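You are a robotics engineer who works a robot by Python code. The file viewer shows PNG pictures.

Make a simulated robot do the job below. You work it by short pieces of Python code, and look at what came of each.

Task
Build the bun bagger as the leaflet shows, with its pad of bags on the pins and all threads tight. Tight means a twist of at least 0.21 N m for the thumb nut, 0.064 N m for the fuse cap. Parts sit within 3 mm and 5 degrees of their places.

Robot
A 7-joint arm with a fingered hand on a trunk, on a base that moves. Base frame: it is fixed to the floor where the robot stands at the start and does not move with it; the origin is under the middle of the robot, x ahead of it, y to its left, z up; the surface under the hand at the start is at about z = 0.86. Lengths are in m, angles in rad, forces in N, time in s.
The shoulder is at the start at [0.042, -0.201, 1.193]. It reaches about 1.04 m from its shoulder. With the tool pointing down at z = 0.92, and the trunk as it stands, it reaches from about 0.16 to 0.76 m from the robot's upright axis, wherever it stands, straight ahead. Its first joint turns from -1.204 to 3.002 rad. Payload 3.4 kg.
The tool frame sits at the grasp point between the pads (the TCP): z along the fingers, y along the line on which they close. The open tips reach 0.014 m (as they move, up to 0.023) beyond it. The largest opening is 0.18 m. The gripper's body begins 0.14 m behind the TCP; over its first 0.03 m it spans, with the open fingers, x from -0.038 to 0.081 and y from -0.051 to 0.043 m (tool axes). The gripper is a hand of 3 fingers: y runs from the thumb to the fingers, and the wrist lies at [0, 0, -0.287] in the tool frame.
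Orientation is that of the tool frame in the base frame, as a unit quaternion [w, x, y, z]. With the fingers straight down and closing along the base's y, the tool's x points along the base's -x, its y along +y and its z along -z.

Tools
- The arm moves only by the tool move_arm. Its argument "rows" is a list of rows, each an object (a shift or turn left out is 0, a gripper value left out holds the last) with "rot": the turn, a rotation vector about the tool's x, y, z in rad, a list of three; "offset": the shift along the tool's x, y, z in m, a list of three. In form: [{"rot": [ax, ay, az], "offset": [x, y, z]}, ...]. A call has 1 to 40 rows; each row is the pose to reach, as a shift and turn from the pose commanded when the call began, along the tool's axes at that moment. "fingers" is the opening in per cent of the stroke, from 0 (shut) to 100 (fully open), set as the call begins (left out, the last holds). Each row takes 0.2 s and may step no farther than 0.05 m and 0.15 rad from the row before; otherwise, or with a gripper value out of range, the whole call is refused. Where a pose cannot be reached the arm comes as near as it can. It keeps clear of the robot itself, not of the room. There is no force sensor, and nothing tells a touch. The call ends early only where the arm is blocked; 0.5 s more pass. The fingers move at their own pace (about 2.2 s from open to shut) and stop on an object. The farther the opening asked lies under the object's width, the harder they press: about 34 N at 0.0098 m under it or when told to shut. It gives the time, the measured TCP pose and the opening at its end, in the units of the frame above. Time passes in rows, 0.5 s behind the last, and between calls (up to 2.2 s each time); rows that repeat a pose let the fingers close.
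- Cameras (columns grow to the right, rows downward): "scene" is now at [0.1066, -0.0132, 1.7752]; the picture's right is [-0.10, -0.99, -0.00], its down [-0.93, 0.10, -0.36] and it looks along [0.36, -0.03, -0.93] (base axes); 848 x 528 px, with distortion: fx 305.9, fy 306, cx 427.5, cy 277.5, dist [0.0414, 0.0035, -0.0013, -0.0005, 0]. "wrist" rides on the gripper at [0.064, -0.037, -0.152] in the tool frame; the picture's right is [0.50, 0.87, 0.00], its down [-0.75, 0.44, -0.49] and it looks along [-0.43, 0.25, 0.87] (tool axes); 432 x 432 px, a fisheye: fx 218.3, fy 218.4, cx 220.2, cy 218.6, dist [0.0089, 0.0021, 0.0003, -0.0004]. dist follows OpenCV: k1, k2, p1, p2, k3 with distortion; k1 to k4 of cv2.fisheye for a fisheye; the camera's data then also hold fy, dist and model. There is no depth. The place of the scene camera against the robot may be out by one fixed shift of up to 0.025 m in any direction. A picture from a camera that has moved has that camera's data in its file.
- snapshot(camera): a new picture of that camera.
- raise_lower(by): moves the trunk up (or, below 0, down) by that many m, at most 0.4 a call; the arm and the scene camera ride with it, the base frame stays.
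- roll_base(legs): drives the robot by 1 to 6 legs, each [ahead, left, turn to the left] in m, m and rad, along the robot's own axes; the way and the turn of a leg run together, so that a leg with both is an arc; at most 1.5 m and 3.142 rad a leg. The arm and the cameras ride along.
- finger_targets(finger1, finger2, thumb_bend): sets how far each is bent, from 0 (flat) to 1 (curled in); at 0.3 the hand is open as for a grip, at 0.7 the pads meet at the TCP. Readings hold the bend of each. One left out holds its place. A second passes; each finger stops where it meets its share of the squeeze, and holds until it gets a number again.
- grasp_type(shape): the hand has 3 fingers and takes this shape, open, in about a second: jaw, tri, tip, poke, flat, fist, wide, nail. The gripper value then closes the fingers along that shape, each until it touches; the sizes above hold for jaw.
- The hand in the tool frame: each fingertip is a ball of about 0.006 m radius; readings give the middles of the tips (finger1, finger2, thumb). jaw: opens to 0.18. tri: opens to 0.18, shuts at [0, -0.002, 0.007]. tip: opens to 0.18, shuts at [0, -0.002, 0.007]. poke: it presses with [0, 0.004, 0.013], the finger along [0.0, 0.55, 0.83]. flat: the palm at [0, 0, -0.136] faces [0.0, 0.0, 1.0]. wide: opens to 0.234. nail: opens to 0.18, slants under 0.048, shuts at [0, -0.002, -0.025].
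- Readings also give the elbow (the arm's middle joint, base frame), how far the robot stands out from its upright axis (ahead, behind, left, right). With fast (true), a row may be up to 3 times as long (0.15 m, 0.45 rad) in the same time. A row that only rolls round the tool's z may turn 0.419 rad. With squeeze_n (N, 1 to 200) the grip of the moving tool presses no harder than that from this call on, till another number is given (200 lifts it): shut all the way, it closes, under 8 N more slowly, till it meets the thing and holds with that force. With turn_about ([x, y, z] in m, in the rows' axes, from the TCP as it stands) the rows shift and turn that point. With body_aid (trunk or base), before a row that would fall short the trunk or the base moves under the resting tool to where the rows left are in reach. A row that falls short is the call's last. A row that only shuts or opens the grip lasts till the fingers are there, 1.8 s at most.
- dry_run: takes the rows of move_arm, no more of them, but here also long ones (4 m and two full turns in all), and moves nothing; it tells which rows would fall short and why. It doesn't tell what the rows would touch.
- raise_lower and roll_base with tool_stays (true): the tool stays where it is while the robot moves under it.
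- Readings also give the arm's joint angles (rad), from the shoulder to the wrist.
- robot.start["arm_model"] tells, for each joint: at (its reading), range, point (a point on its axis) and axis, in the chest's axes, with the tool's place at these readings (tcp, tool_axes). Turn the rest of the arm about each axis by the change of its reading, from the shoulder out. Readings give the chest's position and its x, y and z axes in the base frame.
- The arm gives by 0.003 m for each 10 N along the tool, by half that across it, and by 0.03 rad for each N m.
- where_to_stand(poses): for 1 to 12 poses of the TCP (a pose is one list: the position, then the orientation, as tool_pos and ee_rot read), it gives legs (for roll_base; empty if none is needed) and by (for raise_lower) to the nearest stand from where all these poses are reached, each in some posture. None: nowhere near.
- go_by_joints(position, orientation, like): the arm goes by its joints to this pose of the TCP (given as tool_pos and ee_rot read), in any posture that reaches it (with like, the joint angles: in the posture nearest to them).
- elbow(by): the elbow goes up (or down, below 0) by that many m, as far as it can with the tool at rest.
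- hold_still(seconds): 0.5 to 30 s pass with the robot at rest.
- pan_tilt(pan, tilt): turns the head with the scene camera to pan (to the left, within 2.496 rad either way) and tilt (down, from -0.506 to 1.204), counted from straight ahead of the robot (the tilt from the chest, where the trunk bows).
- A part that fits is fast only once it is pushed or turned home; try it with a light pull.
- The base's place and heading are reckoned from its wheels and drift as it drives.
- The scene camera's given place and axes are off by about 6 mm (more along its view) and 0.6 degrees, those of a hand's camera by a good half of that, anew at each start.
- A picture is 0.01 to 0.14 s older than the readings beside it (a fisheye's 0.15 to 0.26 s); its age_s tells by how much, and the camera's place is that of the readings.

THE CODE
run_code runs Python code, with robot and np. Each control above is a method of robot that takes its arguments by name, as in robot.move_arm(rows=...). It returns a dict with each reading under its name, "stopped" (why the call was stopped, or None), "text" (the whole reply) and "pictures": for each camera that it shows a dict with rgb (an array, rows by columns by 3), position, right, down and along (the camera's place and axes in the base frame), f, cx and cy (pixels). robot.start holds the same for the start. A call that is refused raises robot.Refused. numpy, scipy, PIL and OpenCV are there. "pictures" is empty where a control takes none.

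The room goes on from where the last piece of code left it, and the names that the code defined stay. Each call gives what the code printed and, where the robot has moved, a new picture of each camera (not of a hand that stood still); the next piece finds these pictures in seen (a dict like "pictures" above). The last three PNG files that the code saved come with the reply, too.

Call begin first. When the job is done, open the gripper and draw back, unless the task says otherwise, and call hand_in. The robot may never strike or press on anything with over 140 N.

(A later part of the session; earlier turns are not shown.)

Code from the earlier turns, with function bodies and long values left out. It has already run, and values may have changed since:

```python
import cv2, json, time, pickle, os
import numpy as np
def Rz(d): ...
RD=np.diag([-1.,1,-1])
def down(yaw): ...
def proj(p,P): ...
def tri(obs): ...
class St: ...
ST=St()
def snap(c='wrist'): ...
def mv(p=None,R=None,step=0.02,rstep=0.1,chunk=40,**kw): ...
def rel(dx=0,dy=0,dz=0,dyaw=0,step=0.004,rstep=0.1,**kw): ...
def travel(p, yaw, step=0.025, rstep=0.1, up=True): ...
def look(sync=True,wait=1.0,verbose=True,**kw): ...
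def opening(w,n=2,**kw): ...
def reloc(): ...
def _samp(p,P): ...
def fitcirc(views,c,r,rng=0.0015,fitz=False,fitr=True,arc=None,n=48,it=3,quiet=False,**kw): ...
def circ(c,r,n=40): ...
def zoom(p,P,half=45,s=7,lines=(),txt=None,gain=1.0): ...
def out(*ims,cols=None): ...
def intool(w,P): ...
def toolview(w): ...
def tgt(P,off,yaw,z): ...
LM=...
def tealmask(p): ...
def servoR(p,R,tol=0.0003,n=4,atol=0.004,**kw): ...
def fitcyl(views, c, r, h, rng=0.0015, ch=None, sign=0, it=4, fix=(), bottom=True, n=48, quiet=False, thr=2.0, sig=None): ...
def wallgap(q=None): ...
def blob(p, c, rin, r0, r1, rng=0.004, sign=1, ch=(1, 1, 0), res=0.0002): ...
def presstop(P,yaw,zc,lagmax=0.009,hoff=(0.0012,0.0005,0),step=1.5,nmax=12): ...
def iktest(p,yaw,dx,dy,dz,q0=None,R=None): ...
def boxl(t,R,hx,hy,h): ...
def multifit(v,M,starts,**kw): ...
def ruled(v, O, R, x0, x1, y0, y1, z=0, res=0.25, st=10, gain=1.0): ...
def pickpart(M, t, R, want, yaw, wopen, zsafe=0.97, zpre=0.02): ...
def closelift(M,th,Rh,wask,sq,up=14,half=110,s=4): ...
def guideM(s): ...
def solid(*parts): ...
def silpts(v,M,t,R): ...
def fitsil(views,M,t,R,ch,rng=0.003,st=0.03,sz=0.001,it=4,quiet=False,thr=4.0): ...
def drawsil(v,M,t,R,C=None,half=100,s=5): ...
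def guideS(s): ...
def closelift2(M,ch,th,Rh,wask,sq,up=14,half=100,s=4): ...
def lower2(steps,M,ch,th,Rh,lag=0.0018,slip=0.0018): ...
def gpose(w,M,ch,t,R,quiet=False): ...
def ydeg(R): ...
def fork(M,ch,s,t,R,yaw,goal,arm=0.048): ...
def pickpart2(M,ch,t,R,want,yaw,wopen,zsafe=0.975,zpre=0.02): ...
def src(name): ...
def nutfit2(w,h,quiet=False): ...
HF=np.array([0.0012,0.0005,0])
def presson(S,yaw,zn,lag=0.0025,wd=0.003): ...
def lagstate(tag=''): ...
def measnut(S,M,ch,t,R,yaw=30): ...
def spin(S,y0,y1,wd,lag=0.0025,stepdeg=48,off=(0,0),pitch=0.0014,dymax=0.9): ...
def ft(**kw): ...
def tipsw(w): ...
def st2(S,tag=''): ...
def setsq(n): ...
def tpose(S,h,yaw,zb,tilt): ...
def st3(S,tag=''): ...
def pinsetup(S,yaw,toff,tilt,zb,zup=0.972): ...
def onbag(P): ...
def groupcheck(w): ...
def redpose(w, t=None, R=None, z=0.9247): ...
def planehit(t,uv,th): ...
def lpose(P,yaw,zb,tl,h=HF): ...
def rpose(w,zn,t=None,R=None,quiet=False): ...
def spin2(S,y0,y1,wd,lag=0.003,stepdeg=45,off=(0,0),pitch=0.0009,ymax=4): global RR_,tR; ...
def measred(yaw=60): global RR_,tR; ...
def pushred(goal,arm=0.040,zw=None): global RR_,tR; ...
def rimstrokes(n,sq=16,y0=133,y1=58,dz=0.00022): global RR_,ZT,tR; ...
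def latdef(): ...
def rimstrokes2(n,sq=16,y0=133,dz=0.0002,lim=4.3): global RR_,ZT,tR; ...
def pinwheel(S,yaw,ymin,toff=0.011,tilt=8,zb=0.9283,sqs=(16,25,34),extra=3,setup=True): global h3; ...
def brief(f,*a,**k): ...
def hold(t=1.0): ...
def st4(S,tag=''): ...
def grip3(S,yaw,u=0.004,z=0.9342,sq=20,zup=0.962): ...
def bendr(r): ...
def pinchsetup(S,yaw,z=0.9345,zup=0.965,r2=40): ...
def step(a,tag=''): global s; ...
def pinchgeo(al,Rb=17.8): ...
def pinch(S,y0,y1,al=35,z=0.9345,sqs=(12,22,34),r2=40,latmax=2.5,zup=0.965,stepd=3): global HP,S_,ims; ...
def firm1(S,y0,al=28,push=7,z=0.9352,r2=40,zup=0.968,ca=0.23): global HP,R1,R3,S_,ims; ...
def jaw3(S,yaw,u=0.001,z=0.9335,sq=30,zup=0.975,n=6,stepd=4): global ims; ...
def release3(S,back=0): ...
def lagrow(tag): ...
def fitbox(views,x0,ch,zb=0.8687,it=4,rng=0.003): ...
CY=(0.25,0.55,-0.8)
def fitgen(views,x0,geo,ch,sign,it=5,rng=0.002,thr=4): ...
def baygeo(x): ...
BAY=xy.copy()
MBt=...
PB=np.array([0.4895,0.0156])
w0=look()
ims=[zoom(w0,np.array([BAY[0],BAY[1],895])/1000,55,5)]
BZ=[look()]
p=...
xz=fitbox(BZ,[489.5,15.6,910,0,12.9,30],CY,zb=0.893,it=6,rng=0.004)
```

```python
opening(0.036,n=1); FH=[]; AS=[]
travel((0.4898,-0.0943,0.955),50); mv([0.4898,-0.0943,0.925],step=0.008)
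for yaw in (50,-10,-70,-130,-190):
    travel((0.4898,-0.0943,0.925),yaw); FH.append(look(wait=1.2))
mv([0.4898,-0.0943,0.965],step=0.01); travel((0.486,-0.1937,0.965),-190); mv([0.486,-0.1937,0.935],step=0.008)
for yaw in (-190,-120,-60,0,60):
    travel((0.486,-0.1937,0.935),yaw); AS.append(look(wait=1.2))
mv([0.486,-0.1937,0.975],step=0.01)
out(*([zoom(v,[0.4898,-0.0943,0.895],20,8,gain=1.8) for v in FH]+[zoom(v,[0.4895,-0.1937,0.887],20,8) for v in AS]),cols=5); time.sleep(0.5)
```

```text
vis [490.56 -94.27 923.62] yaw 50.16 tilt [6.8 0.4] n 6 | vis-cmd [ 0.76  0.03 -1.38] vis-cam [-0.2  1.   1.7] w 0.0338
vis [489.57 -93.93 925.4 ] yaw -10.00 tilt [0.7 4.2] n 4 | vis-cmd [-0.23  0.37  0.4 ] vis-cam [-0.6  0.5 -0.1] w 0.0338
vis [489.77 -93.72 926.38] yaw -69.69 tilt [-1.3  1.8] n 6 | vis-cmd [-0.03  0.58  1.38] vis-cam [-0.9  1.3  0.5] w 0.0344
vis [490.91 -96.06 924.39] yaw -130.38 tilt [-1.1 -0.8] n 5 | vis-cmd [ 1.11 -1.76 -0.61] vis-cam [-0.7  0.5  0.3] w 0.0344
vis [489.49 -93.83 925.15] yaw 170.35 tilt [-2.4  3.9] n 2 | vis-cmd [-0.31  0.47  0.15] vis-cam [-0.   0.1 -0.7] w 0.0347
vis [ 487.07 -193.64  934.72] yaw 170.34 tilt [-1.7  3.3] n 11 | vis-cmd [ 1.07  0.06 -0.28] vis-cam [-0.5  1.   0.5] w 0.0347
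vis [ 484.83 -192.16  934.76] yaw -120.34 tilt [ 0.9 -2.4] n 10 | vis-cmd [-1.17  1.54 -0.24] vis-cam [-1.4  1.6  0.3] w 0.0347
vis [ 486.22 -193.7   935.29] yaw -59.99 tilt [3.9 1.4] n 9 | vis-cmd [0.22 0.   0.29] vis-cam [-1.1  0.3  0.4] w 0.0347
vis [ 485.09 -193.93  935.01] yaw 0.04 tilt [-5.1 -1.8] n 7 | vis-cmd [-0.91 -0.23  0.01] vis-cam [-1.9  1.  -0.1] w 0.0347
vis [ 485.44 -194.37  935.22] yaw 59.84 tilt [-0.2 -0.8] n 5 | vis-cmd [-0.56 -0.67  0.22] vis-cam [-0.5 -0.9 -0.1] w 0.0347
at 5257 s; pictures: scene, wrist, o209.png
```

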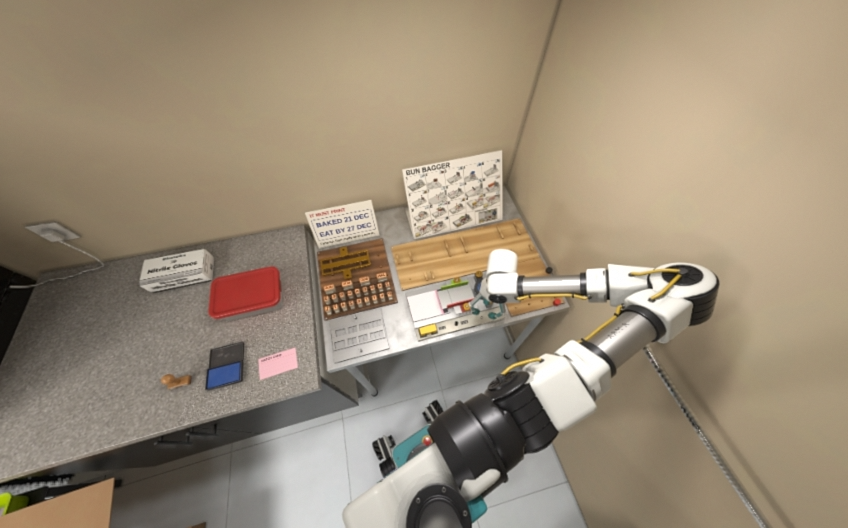

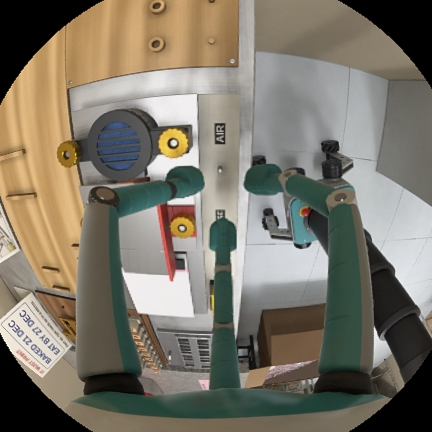

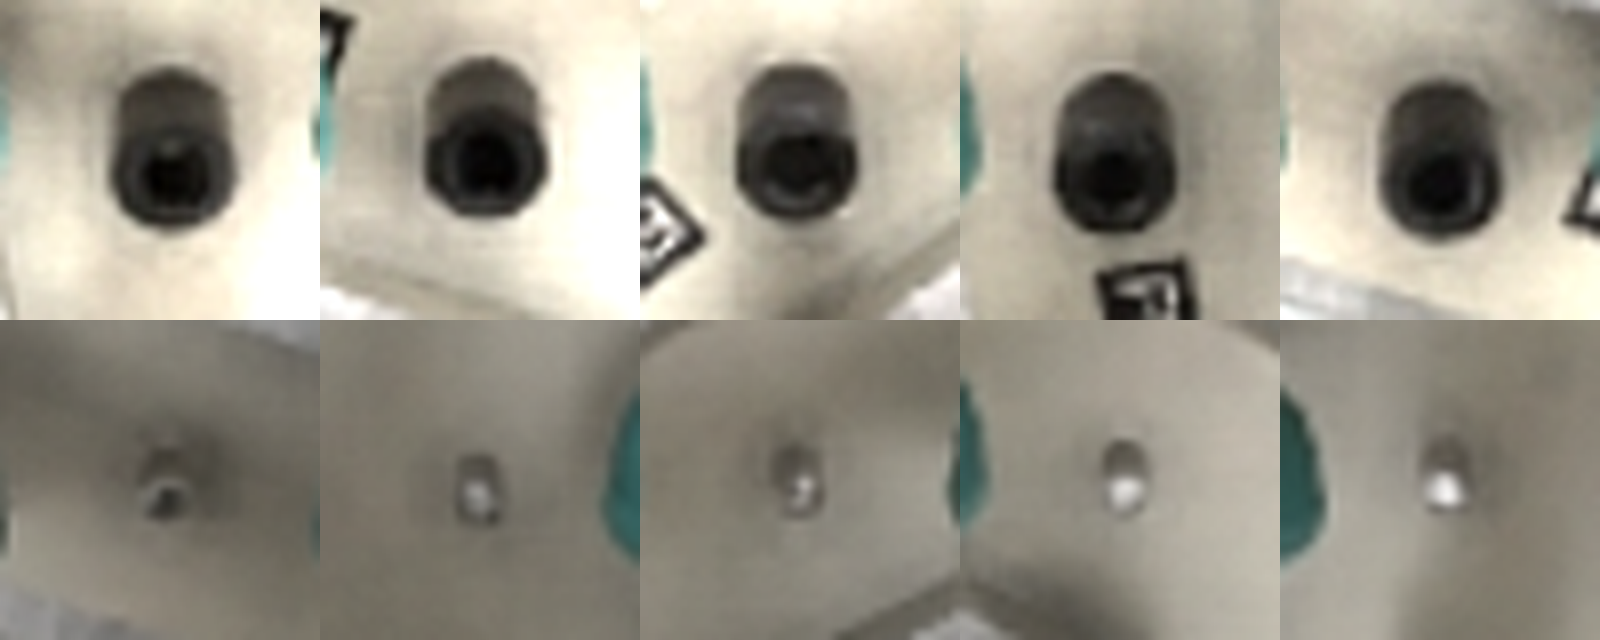

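```python
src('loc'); print(type(LM),len(LM)); 
try: print([ (k if not isinstance(k,dict) else list(k.keys())) for k in list(LM)[:3]])
except Exception as e: print(e)
cH,rH,hH=fitcyl(FH,[0.4898,-0.0943,0.8998],0.0062,0.0175,ch=(.33,.33,.33),sign=1)
for v in FH: fitcyl(v,cH,rH,hH,ch=(.33,.33,.33),sign=1,fix='zrh')
cA,rA,hA=fitcyl(AS,[0.4895,-0.1937,0.8914],0.003,0.009,ch=(.33,.33,.33),sign=1,thr=1.0)
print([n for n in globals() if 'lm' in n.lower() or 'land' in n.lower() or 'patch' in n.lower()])
```

```text
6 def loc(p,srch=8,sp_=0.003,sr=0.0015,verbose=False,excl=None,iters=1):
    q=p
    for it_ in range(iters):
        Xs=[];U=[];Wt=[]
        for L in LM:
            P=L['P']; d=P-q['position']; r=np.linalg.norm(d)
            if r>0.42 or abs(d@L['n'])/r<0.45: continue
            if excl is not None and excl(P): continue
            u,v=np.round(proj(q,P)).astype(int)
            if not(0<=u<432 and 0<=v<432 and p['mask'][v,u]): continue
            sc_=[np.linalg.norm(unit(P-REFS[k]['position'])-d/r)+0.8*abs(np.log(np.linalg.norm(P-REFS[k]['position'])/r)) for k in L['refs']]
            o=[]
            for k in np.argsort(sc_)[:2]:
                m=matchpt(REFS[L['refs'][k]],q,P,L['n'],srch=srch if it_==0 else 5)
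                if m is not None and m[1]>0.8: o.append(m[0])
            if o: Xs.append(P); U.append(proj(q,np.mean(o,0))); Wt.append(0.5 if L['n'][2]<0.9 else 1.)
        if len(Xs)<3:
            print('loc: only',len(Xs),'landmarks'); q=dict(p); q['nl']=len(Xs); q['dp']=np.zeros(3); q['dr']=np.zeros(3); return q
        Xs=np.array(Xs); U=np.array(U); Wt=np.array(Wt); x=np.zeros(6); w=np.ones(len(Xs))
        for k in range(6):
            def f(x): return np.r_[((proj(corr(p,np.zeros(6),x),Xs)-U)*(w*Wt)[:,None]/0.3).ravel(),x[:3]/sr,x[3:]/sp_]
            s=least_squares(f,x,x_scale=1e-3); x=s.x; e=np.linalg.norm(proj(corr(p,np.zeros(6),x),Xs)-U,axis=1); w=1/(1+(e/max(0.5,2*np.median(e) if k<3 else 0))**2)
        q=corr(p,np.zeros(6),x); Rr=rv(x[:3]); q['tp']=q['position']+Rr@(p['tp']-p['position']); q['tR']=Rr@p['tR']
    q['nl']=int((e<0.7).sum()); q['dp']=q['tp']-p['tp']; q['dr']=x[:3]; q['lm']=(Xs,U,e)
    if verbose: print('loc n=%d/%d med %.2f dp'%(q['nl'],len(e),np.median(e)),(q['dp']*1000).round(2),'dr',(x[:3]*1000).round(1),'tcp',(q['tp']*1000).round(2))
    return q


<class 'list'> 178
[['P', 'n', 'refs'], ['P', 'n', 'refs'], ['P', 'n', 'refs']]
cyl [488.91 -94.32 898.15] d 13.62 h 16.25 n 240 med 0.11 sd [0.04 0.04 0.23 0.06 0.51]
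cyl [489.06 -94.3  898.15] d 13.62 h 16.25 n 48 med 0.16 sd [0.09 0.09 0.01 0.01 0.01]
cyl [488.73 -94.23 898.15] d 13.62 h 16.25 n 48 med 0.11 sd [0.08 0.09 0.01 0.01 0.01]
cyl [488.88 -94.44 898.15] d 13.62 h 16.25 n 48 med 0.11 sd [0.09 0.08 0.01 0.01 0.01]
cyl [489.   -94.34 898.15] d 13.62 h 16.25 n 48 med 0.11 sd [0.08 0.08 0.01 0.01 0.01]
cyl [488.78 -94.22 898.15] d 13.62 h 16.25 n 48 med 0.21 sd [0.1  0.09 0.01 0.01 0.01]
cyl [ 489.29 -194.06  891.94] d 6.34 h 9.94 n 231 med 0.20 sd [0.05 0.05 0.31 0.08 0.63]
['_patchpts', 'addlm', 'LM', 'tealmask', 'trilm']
at 5257 s; pictures: none, as the robot has not moved
```

```python
reloc()
for yaw in (-150,-90,-30,30):
    q,e,el,g=iktest([0.5574,-0.4419,0.92],yaw,0,0,0); print(yaw,np.round(e,4),el.round(3),g,q.round(2))
print(wallgap())
# top view of the front panel from one of the views, to pick label points
def ortho(v,x0,x1,y0,y1,z,res=0.00025):
    X,Y=np.meshgrid(np.arange(x1,x0,-res),np.arange(y1,y0,-res),indexing='ij'); im,_=_samp(v,np.stack([X,Y,0*X+z],-1)); return np.clip(im,0,255).astype(np.uint8)
out(*[ortho(v,0.46,0.52,-0.29,0.0,0.8822) for v in (FH[0],FH[3],AS[0],AS[4])],cols=1); time.sleep(0.5)
```

```text
loc n=6/6 med 0.13 dp [-0.77  0.49 -1.61] dr [-3.7 -8.7 -4.2] tcp [ 484.96 -193.72  971.5 ]
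rebase -0.238 [-0.77  0.49 -1.61]
loc n=5/7 med 0.15 dp [ 0.66 -0.35  0.59] dr [-0.6 -0.8  1.3] tcp [ 485.62 -194.07  972.09]
rebase 0.072 [ 0.66 -0.35  0.59]
-150 0.0 [ 0.25  -0.423  1.409] (np.float64(0.056), 'wrist') [ 0.32  1.69 -0.93  1.65  1.65 -0.96  1.31]
-90 0.0 [ 0.25  -0.423  1.409] (np.float64(0.056), 'wrist') [ 0.32  1.69 -0.93  1.65  1.65 -0.96  0.26]
-30 0.0 [ 0.25  -0.423  1.409] (np.float64(0.056), 'wrist') [ 0.32  1.69 -0.93  1.65  1.65 -0.96 -0.78]
30 0.0 [ 0.25  -0.423  1.409] (np.float64(0.026), 'cam') [ 0.32  1.69 -0.93  1.65  1.65 -0.96 -1.83]
(np.float64(0.057035277405866336), 'elbow')
at 5257 s; pictures: o210.png
```

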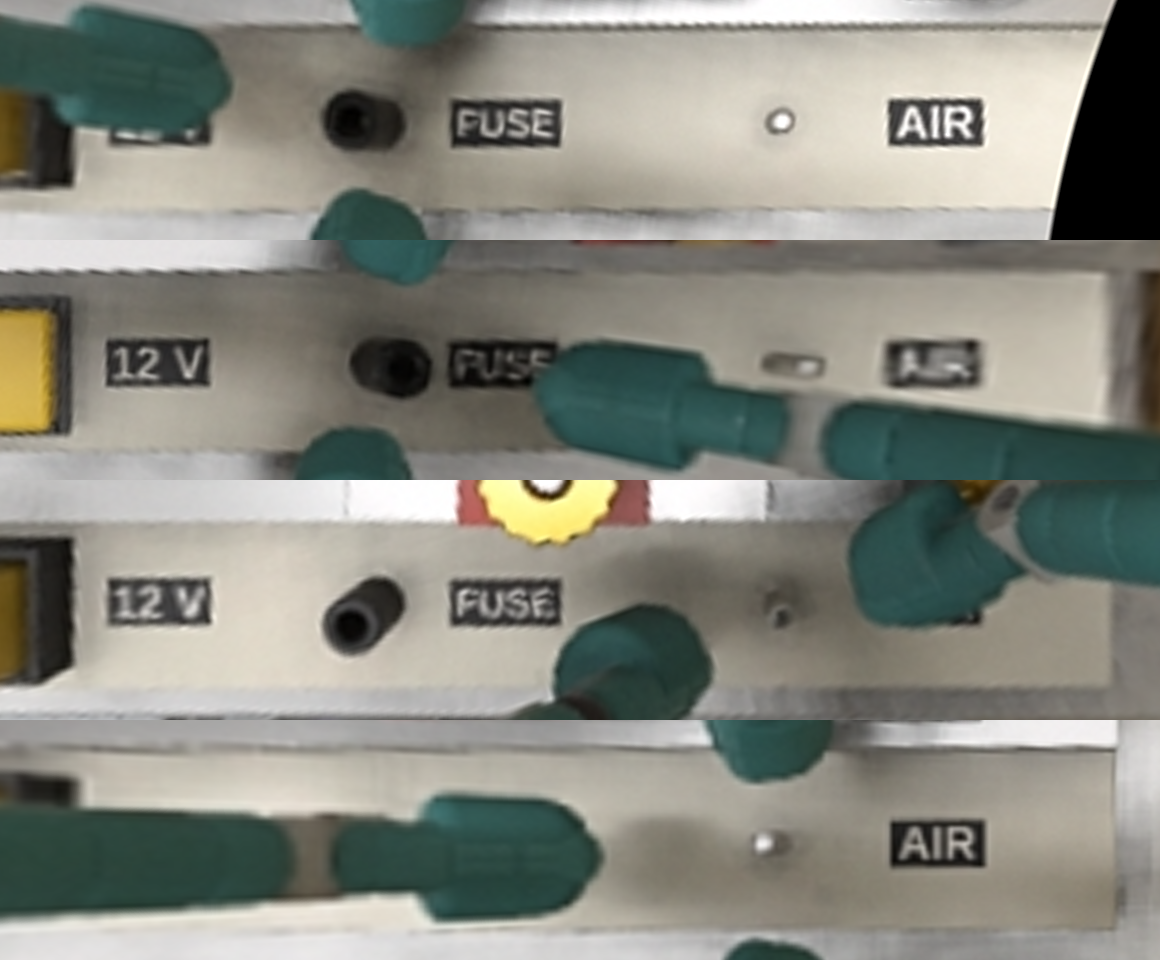

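```python
print([(L['P']*1000).round(1).tolist() for L in LM if L['P'][0]<0.53 and -0.32<L['P'][1]<0.1])
opening(0.036,n=1); travel((0.52,-0.25,0.985),20); travel((0.57,-0.36,0.975),-30); reloc(); print(wallgap())
FU=[]
travel((0.5574,-0.4419,0.95),-30); print(wallgap()); look(); mv([0.5574,-0.4419,0.925],step=0.008)
for yaw in (-5,-55,-105,-155,-195):
    travel((0.5574,-0.4419,0.925),yaw); FU.append(look(wait=1.2)); print(wallgap())
out(*[zoom(v,[0.5574,-0.4419,0.888],22,8) for v in FU],cols=5); time.sleep(0.5)
```

```text
[[489.7, -233.7, 882.0], [516.2, -318.6, 866.9], [492.4, -224.4, 881.1], [493.4, -244.2, 881.3], [491.6, -30.6, 882.0], [475.6, -317.5, 866.8], [485.4, -137.8, 882.0], [489.3, -194.3, 882.0], [486.0, -50.5, 881.6], [486.4, -42.2, 881.4], [493.4, -114.0, 881.2], [492.9, -122.8, 881.7], [485.6, -117.5, 882.0], [504.7, -14.2, 890.4], [494.9, 42.4, 882.0], [506.0, 1.7, 891.4], [491.1, -96.9, 896.8], [480.1, 43.2, 880.6], [480.5, -10.1, 886.9], [507.9, 27.3, 893.3], [476.0, -110.8, 882.0], [514.6, -278.1, 887.6]]
loc n=13/14 med 0.17 dp [-0.64  1.67  1.19] dr [0.8 2.8 4.3] tcp [ 571.23 -358.61  977.77]
rebase 0.246 [-0.64  1.67  1.19]
loc n=13/14 med 0.16 dp [-0.06 -0.08 -0.01] dr [1.5 2.1 0.2] tcp [ 571.16 -358.68  977.76]
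rebase 0.009 [-0.06 -0.08 -0.01]
(np.float64(0.05620175323938981), 'elbow')
(np.float64(0.05241499523731519), 'elbow')
vis [ 557.71 -441.13  950.02] yaw -30.00 tilt [-0.9 -3.4] n 7 | vis-cmd [0.31 0.77 0.02] vis-cam [ 0.5 -1.2 -0.2] w 0.0347
vis [ 557.66 -442.83  925.13] yaw -5.06 tilt [-4.6  0. ] n 6 | vis-cmd [ 0.26 -0.93  0.13] vis-cam [ 0.5 -0.8 -0.1] w 0.0347
(np.float64(0.05344032692567102), 'elbow')
vis [ 557.33 -442.29  925.45] yaw -54.93 tilt [2.7 1. ] n 3 | vis-cmd [-0.07 -0.39  0.45] vis-cam [ 0.1 -1.6  0.2] w 0.0347
(np.float64(0.05332972936267033), 'elbow')
vis [ 557.27 -440.55  925.99] yaw -105.22 tilt [1.9 2.9] n 6 | vis-cmd [-0.13  1.35  0.99] vis-cam [-1.1 -1.6  0.8] w 0.0347
(np.float64(0.05369176894369754), 'elbow')
vis [ 558.5  -442.34  923.8 ] yaw -154.84 tilt [-2.7 -3.6] n 12 | vis-cmd [ 1.1  -0.44 -1.2 ] vis-cam [-0.2  1.  -0.6] w 0.0347
(np.float64(0.053956968283801476), 'elbow')
vis [ 557.   -442.    925.74] yaw 164.78 tilt [-0.2 -0.3] n 11 | vis-cmd [-0.4  -0.1   0.74] vis-cam [-0.1 -0.1 -0.3] w 0.0347
(np.float64(0.053885568587765276), 'elbow')
at 5287 s; pictures: scene, wrist, o211.png
```

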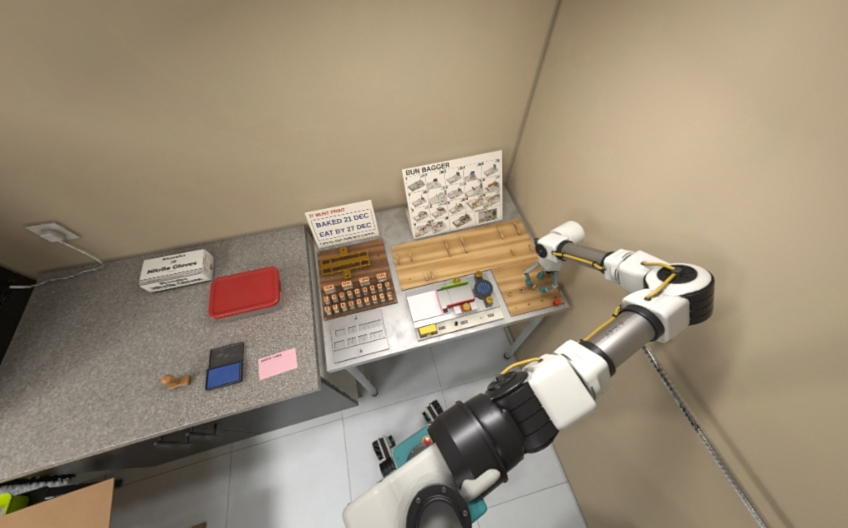

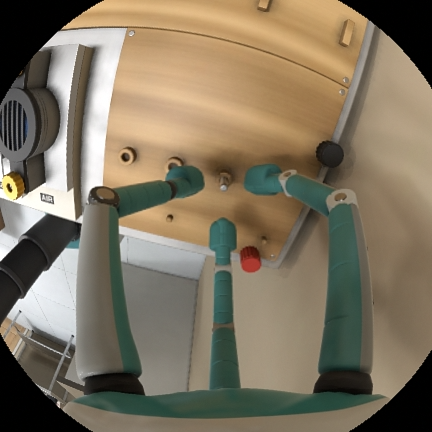

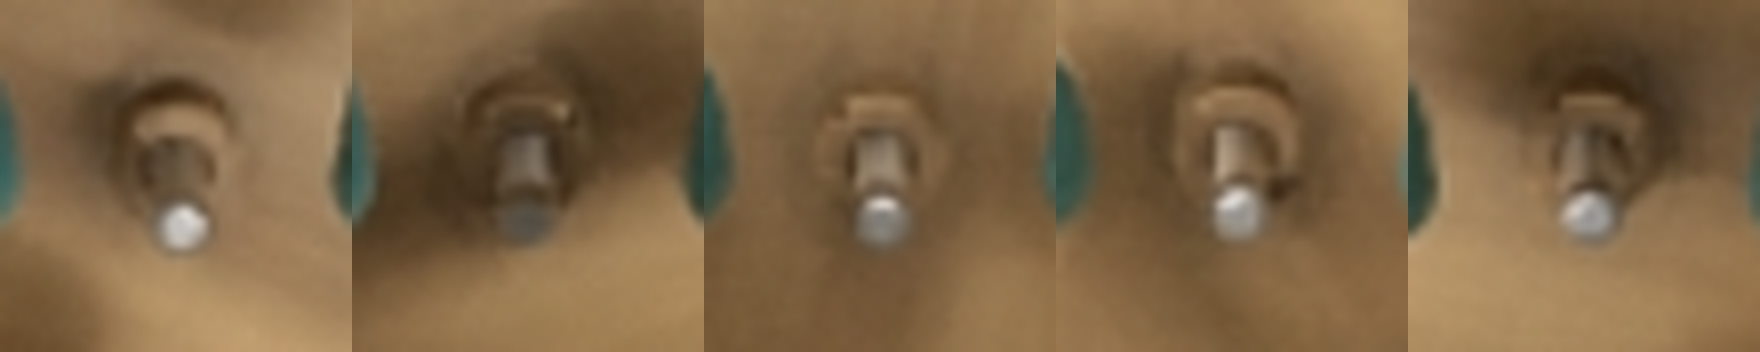

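```python
def tribl(views,c,**kw):
    c=np.array(c,float)
    for k in range(2):
        obs=[(v,proj(v,blob(v,c,**kw))) for v in views]; c,e=tri(obs)
    print((c*1000).round(2),e); return c
cF=tribl(FU,[0.5574,-0.4419,0.8995],rin=0.0026,r0=0.0036,r1=0.005,sign=-1,ch=(0,0,1),rng=0.003)
c2,r2=fitcirc([tealmask(v) for v in FU],cF,0.003,fitz=True,ch=(-0.5,0,0.8),sign=-1)
opening(0.022,n=1,squeeze_n=5); travel(tgt(cF,HF,-100,0.925),-100); w=servoR(tgt(cF,HF,-100,cF[2]+0.018),down(-100),tol=0.0004,n=3,atol=0.03)
t=toolview(w); Ft=RD@intool(w,cF); print(Ft*1000,blob(t,Ft,0.0026,0.0036,0.005,sign=-1,ch=(0,0,1),rng=0.003)*1000,(ST.tips*1000).round(1).tolist())
out(zoom(t,[0,0,-0.015],half=35,s=10,gain=1.4,lines=[circ(Ft,0.003)])); time.sleep(0.4)
```

```text
[ 557.01 -441.67  898.4 ] [1.93, 3.51, 1.28, 0.96, 0.18]
circ [ 557.95 -441.65  900.61] d 4.92 n 235 med 0.22
servo 3 err [-0.59  0.18 -0.48] ang [ 0.5 -2.4 -1.6] n 6
[  1.105   -0.0692 -18.483 ] [  2.305    0.7308 -18.483 ] [[15.0, 9.7, 7.2], [-15.0, 9.1, 6.9], [0.4, -17.1, 7.3]]
at 5298 s; pictures: scene, wrist, o212.png
```

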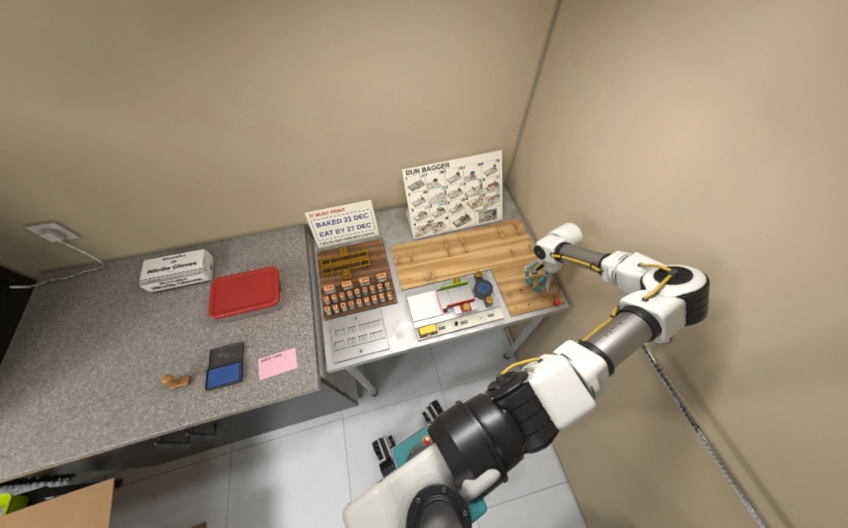

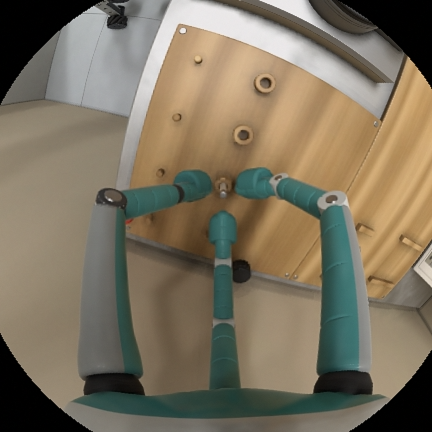

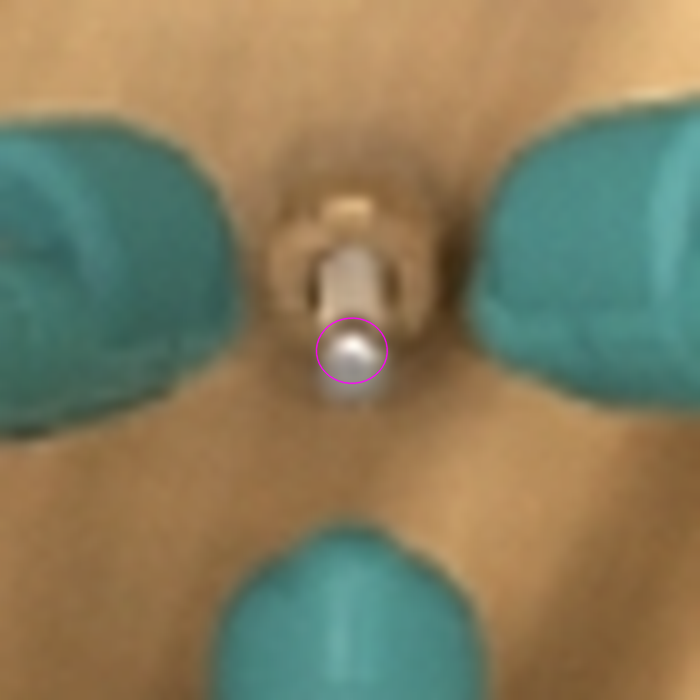

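```python
cF=np.array([0.5577,-0.44165,0.9006]); Ft=RD@intool(w,cF); im0=zoom(t,[0,0,-0.015],half=25,s=10,gain=1.4,lines=[circ(Ft,0.0031)])
mv(tgt(cF,HF,-100,0.9036),step=0.004); w=servoR(tgt(cF,HF,-100,0.9036),down(-100),tol=0.0004,n=3,atol=0.03)
opening(0.015,n=1); hold(0.6); w=look(); t=toolview(w); Ft=RD@intool(w,cF); print(Ft*1000,blob(t,Ft,0.0028,0.0038,0.005,sign=-1,ch=(0,0,1),rng=0.003)*1000,(ST.tips*1000).round(1).tolist())
out(im0,zoom(t,[0,0,-0.007],half=25,s=10,gain=1.4,lines=[circ(Ft,0.0031),circ([HF[0],HF[1],Ft[2]],0.0031)])); time.sleep(0.4)
```

```text
servo 2 err [ 0.13 -0.15  0.83] ang [ 2.5 -3.1 -2.4] n 4
vis [ 557.27 -440.35  903.06] yaw -99.90 tilt [-2.9 -2.5] n 4 | vis-cmd [-0.02 -0.12  0.28] vis-cam [-0.5 -0.7  0.1] w 0.0142
[ 1.1996  0.6558 -2.4572] [ 1.5996  0.6558 -2.4572] [[12.0, 7.3, 6.3], [-11.4, 7.5, 7.6], [0.6, -13.1, 7.7]]
at 5306 s; pictures: scene, wrist, o213.png
```

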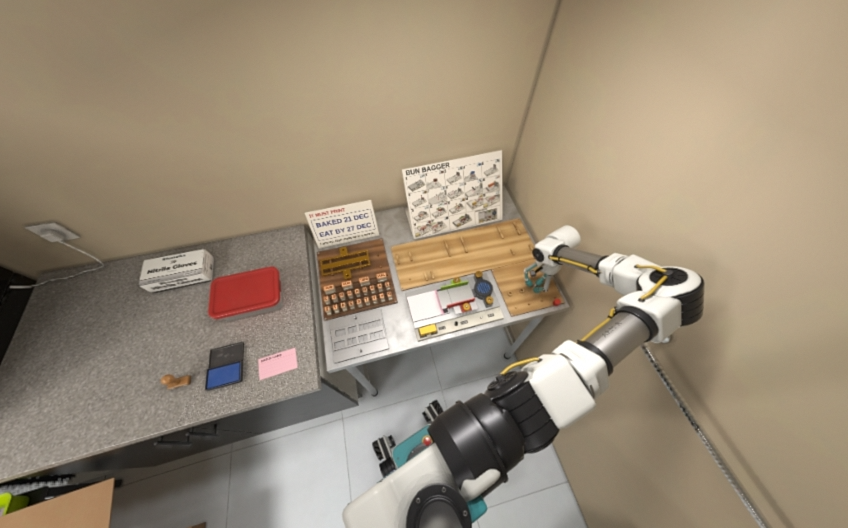

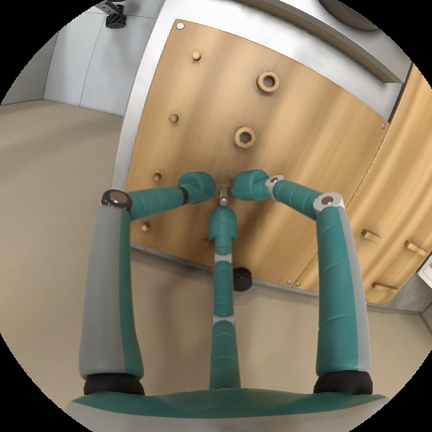

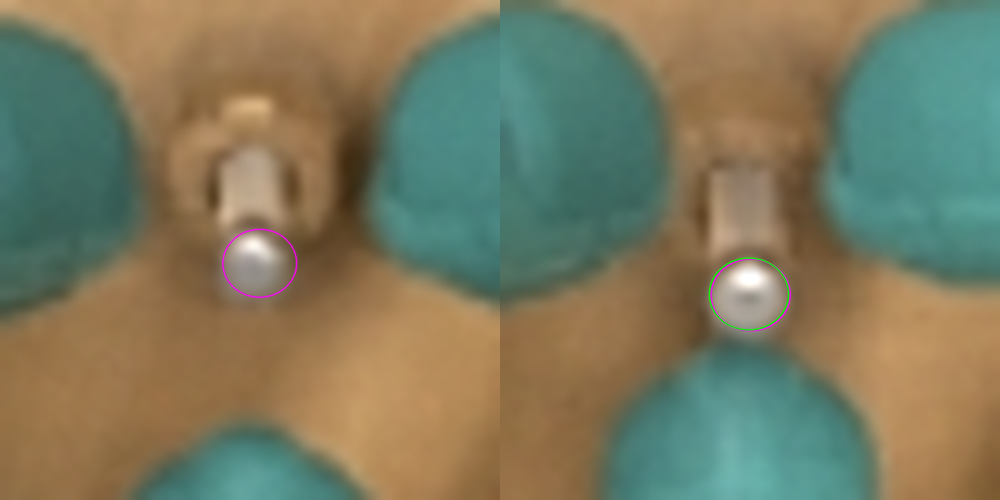

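```python
opening(0,n=1,squeeze_n=5); hold(1.8); w=look(); ims=[zoom(toolview(w),[0,0,-0.012],half=28,s=8,gain=1.4)]; print((ST.tips*1000).round(1).tolist())
for dz in (5,7,10):
    rel(dz=dz,step=0.002); w=look(); ims.append(zoom(toolview(w),[0,0,-0.012],half=28,s=8,gain=1.4))
print((ST.tips*1000).round(1).tolist())
out(*ims,cols=4); time.sleep(0.4)
```

```text
vis [ 557.25 -440.37  903.11] yaw -99.91 tilt [-2.9 -2.6] n 5 | vis-cmd [-0.01 -0.02  0.05] vis-cam [-0.5 -0.7  0.2] w 0.0028
[[7.7, 3.6, 6.7], [-6.1, 4.8, 7.4], [0.5, -4.6, 6.7]]
vis [ 557.81 -440.24  908.32] yaw -99.94 tilt [-1.6 -0.5] n 4 | vis-cmd [0.56 0.13 0.21] vis-cam [ 0.6 -1.1  0.6] w 0.0023
vis [ 557.56 -440.24  914.84] yaw -99.88 tilt [-2.3 -2.8] n 4 | vis-cmd [-0.25 -0.   -0.48] vis-cam [-0.1 -0.9  0.5] w 0.0027
vis [ 557.23 -439.4   925.61] yaw -99.93 tilt [-2.2 -0.9] n 5 | vis-cmd [-0.33  0.84  0.77] vis-cam [ 0.5 -0.9  1.4] w 0.0027
[[7.3, 3.7, 7.7], [-6.4, 4.2, 6.9], [-0.2, -6.2, 7.1]]
at 5316 s; pictures: scene, wrist, o214.png
```

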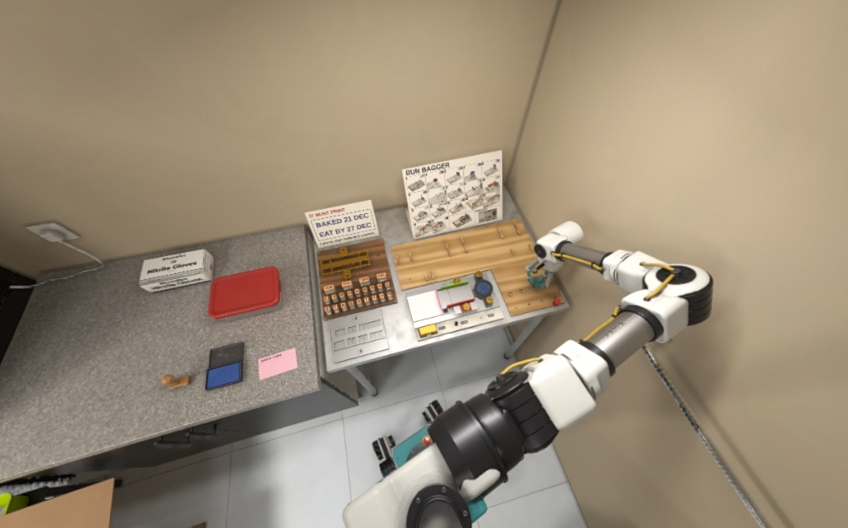

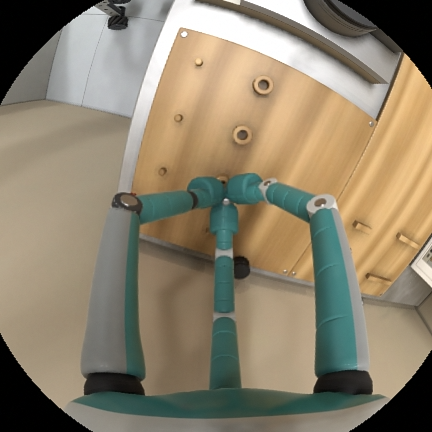

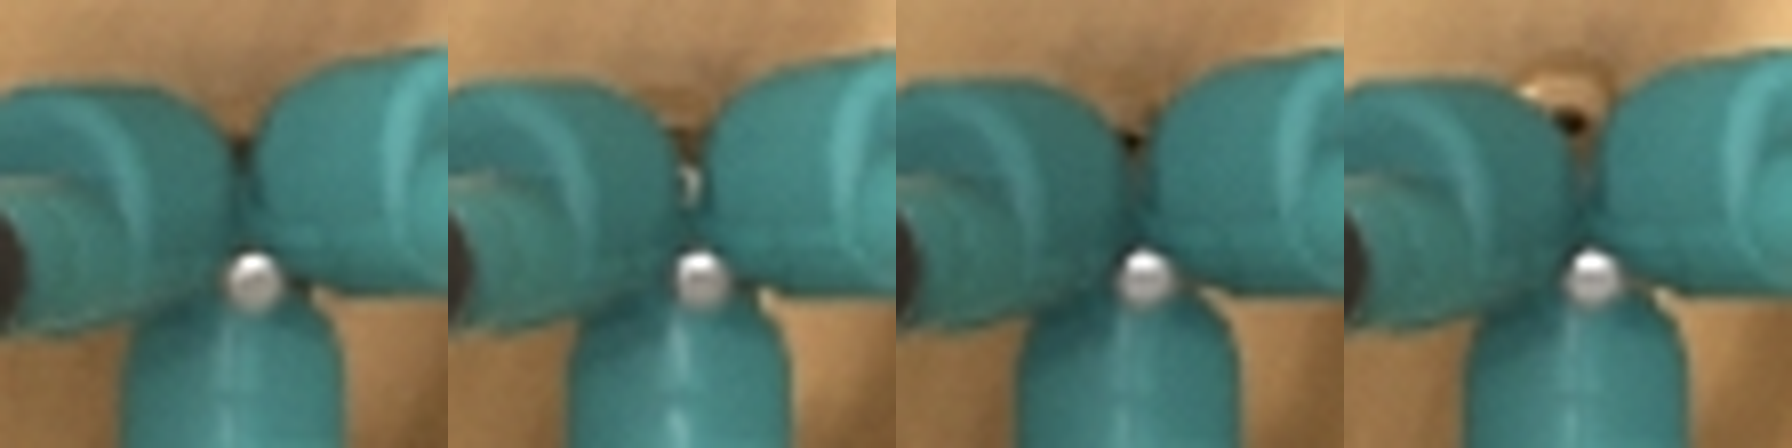

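```python
mv([ST.cp_[0],ST.cp_[1],0.99],step=0.012); travel((0.50,-0.30,0.995),-100,step=0.018); travel((0.575,0.0,0.995),-100,step=0.018); mv([0.575,0.0,0.96],step=0.01); w=look()
def avgview(n=5):
    w=look(sync=False,verbose=False,wait=0.5); a=[np.asarray(w['rgb'],float)]+[np.asarray(snap()['rgb'],float) for k in range(n-1)]; w=dict(w); w['rgb']=np.mean(a,0).astype(np.uint8)
    return w
wa=avgview(); t=toolview(wa); top=blob(t,[0.001,0.002,-0.0025],0.0028,0.004,0.006,sign=-1,ch=(1,0,0),rng=0.004); print(top*1000)
L=[circ(top,0.0031),circ(top-[0,0,0.032],0.0031),circ([0.0012,0.00065,-0.0345],0.0031)]
out(zoom(t,[0,0,-0.018],half=22,s=18,gain=1.1),zoom(t,[0,0,-0.018],half=22,s=18,gain=1.1,lines=L)); time.sleep(0.4)
```

```text
vis [575.78  -0.92 957.32] yaw -99.92 tilt [8.6 1.1] n 22 | vis-cmd [ 0.78 -0.92 -2.68] vis-cam [ 0.5 -1.5 -0.6] w 0.0017
[ 0.8  1.8 -2.5]
at 5330 s; pictures: scene, wrist, o215.png
```

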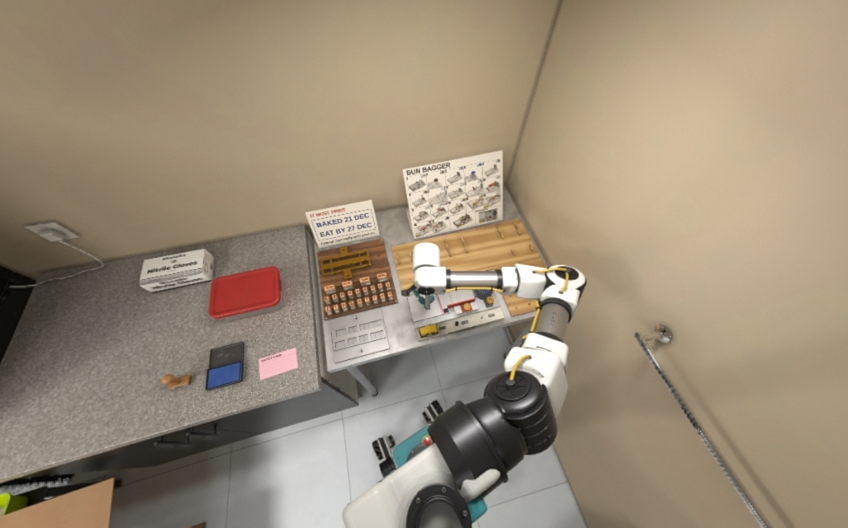

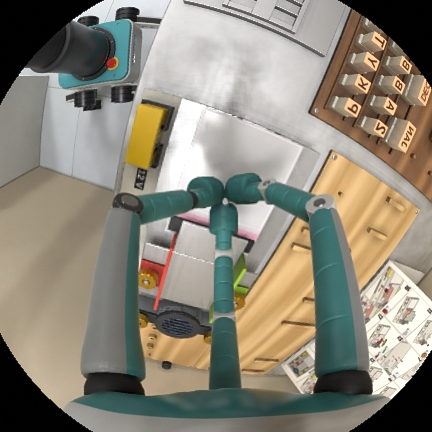

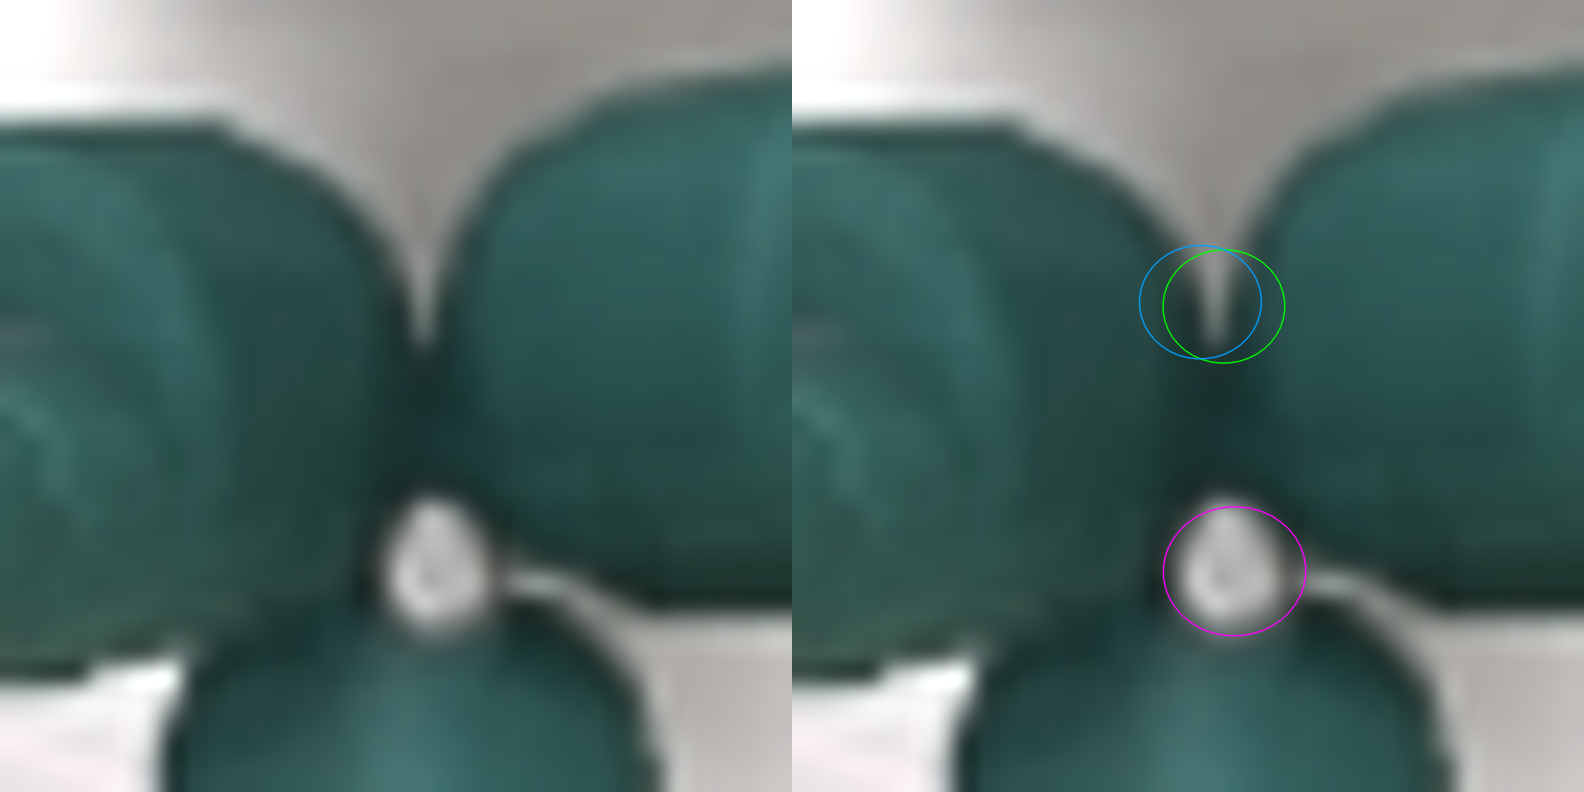

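```python
cH=np.array([0.4891,-0.0943,0.8982]); hF=np.array([0.001,0.0015])
travel(tgt(cH,hF,-100,0.96),-100,step=0.015); mv(tgt(cH,hF,-100,0.943),step=0.006); w=look()
wa=avgview(3); t=toolview(wa); top=blob(t,[0.001,0.002,-0.0025],0.0028,0.004,0.006,sign=-1,ch=(1,0,0),rng=0.004); print(top*1000,ST.w,(ST.tips*1000).round(1).tolist())
Ht=RD@intool(wa,cH); print(Ht*1000)
L=[circ(top,0.0031),circ(top-[0,0,0.032],0.0031),circ(Ht,0.0068)]
out(zoom(t,[0,0,-0.025],half=26,s=15,gain=1.6),zoom(t,[0,0,-0.025],half=26,s=15,gain=1.6,lines=L)); time.sleep(0.4)
```

```text
vis [487.63 -94.12 945.22] yaw -99.87 tilt [-2.2 -1.2] n 12 | vis-cmd [-0.17 -1.06  2.22] vis-cam [ 1.  -1.4 -0.4] w 0.0011
[ 1.4  2.6 -2.5] 0.0011 [[7.3, 3.7, 7.7], [-7.0, 3.5, 7.2], [0.8, -4.8, 7.2]]
[ -0.1943   1.5625 -47.072 ]
at 5337 s; pictures: scene, wrist, o216.png
```

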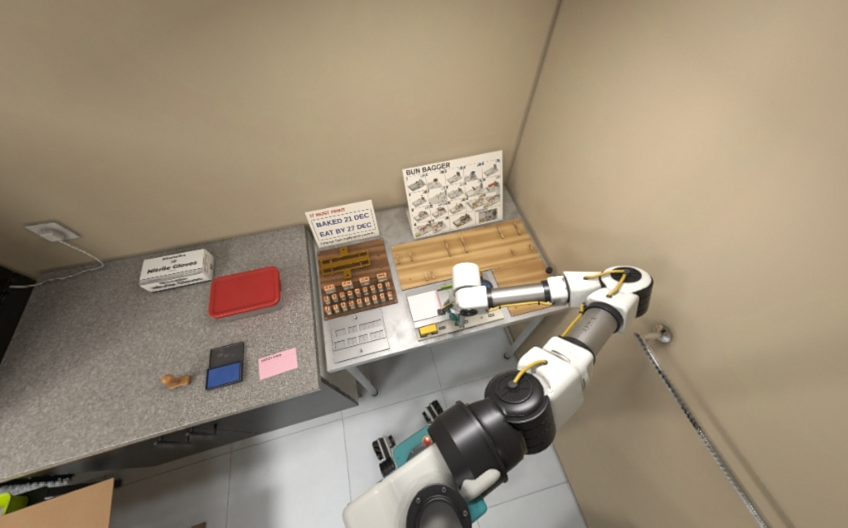

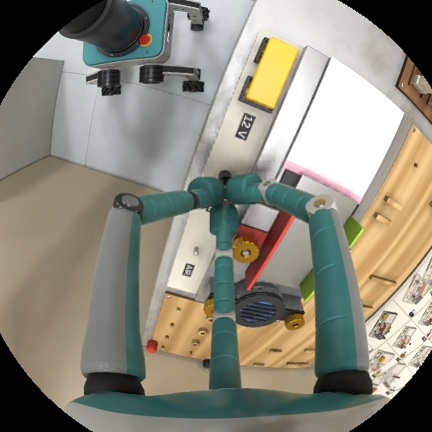

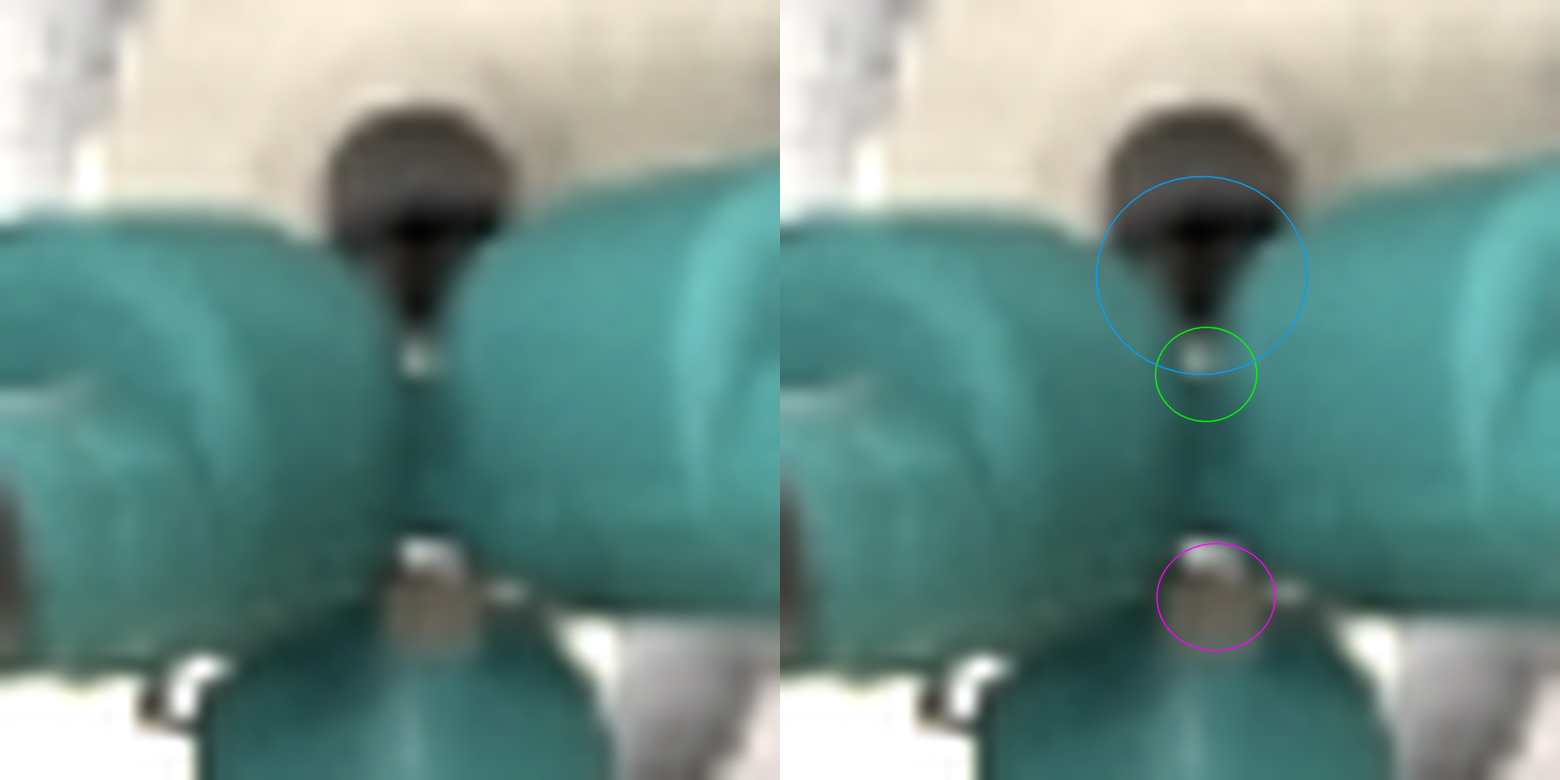

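```python
hF=np.array([0.0017,0.0021])
w=servoR(tgt(cH,hF,-100,0.9355),down(-100),tol=0.0003,n=4,atol=0.03)
def fusepush(n,dz=1.5,lagmax=0.0018):
    ims=[]
    for k in range(n):
        rel(dz=-dz,step=0.002)
        w=look(sync=False,verbose=False,wait=0.7); t=toolview(w); Ht=RD@intool(w,cH); L=w['tp'][2]-ST.cp_[2]
        top=blob(t,[0.001,0.002,-0.0025],0.0028,0.004,0.006,sign=-1,ch=(1,0,0),rng=0.004)
        print('z %.1f lag %.1f'%(w['tp'][2]*1000,L*1000),'hole in tool',(Ht*1000).round(1),'top',(top*1000).round(1),ST.w,w['nl'])
        ims.append(zoom(t,[0,0,-0.017],half=22,s=9,gain=1.6))
        if L>lagmax or np.linalg.norm(top[:2]-[0.0012,0.0022])>0.002: break
    out(*ims,cols=4); time.sleep(0.3); return w
w=fusepush(6)
```

```text
servo 4 err [ 0.42 -0.34 -0.04] ang [ 1.6 -2.6 -2.6] n 10
z 934.2 lag 0.2 hole in tool [  2.4   2.1 -36. ] top [ 1.4  2.6 -2.5] 0.0011 11
z 932.9 lag 0.3 hole in tool [  2.5   2.2 -34.7] top [ 1.4  2.6 -2.5] 0.0011 9
z 930.6 lag -0.5 hole in tool [  2.9   1.7 -32.4] top [ 1.4  2.6 -2.5] 0.0012 8
z 929.3 lag -0.3 hole in tool [  3.6   2.2 -31.1] top [ 2.   3.  -2.5] 0.0001 10
z 928.1 lag 0.0 hole in tool [  3.1   1.8 -29.9] top [-3.2  5.  -2.5] 0.0001 9
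at 5350 s; pictures: scene, wrist, o217.png
```

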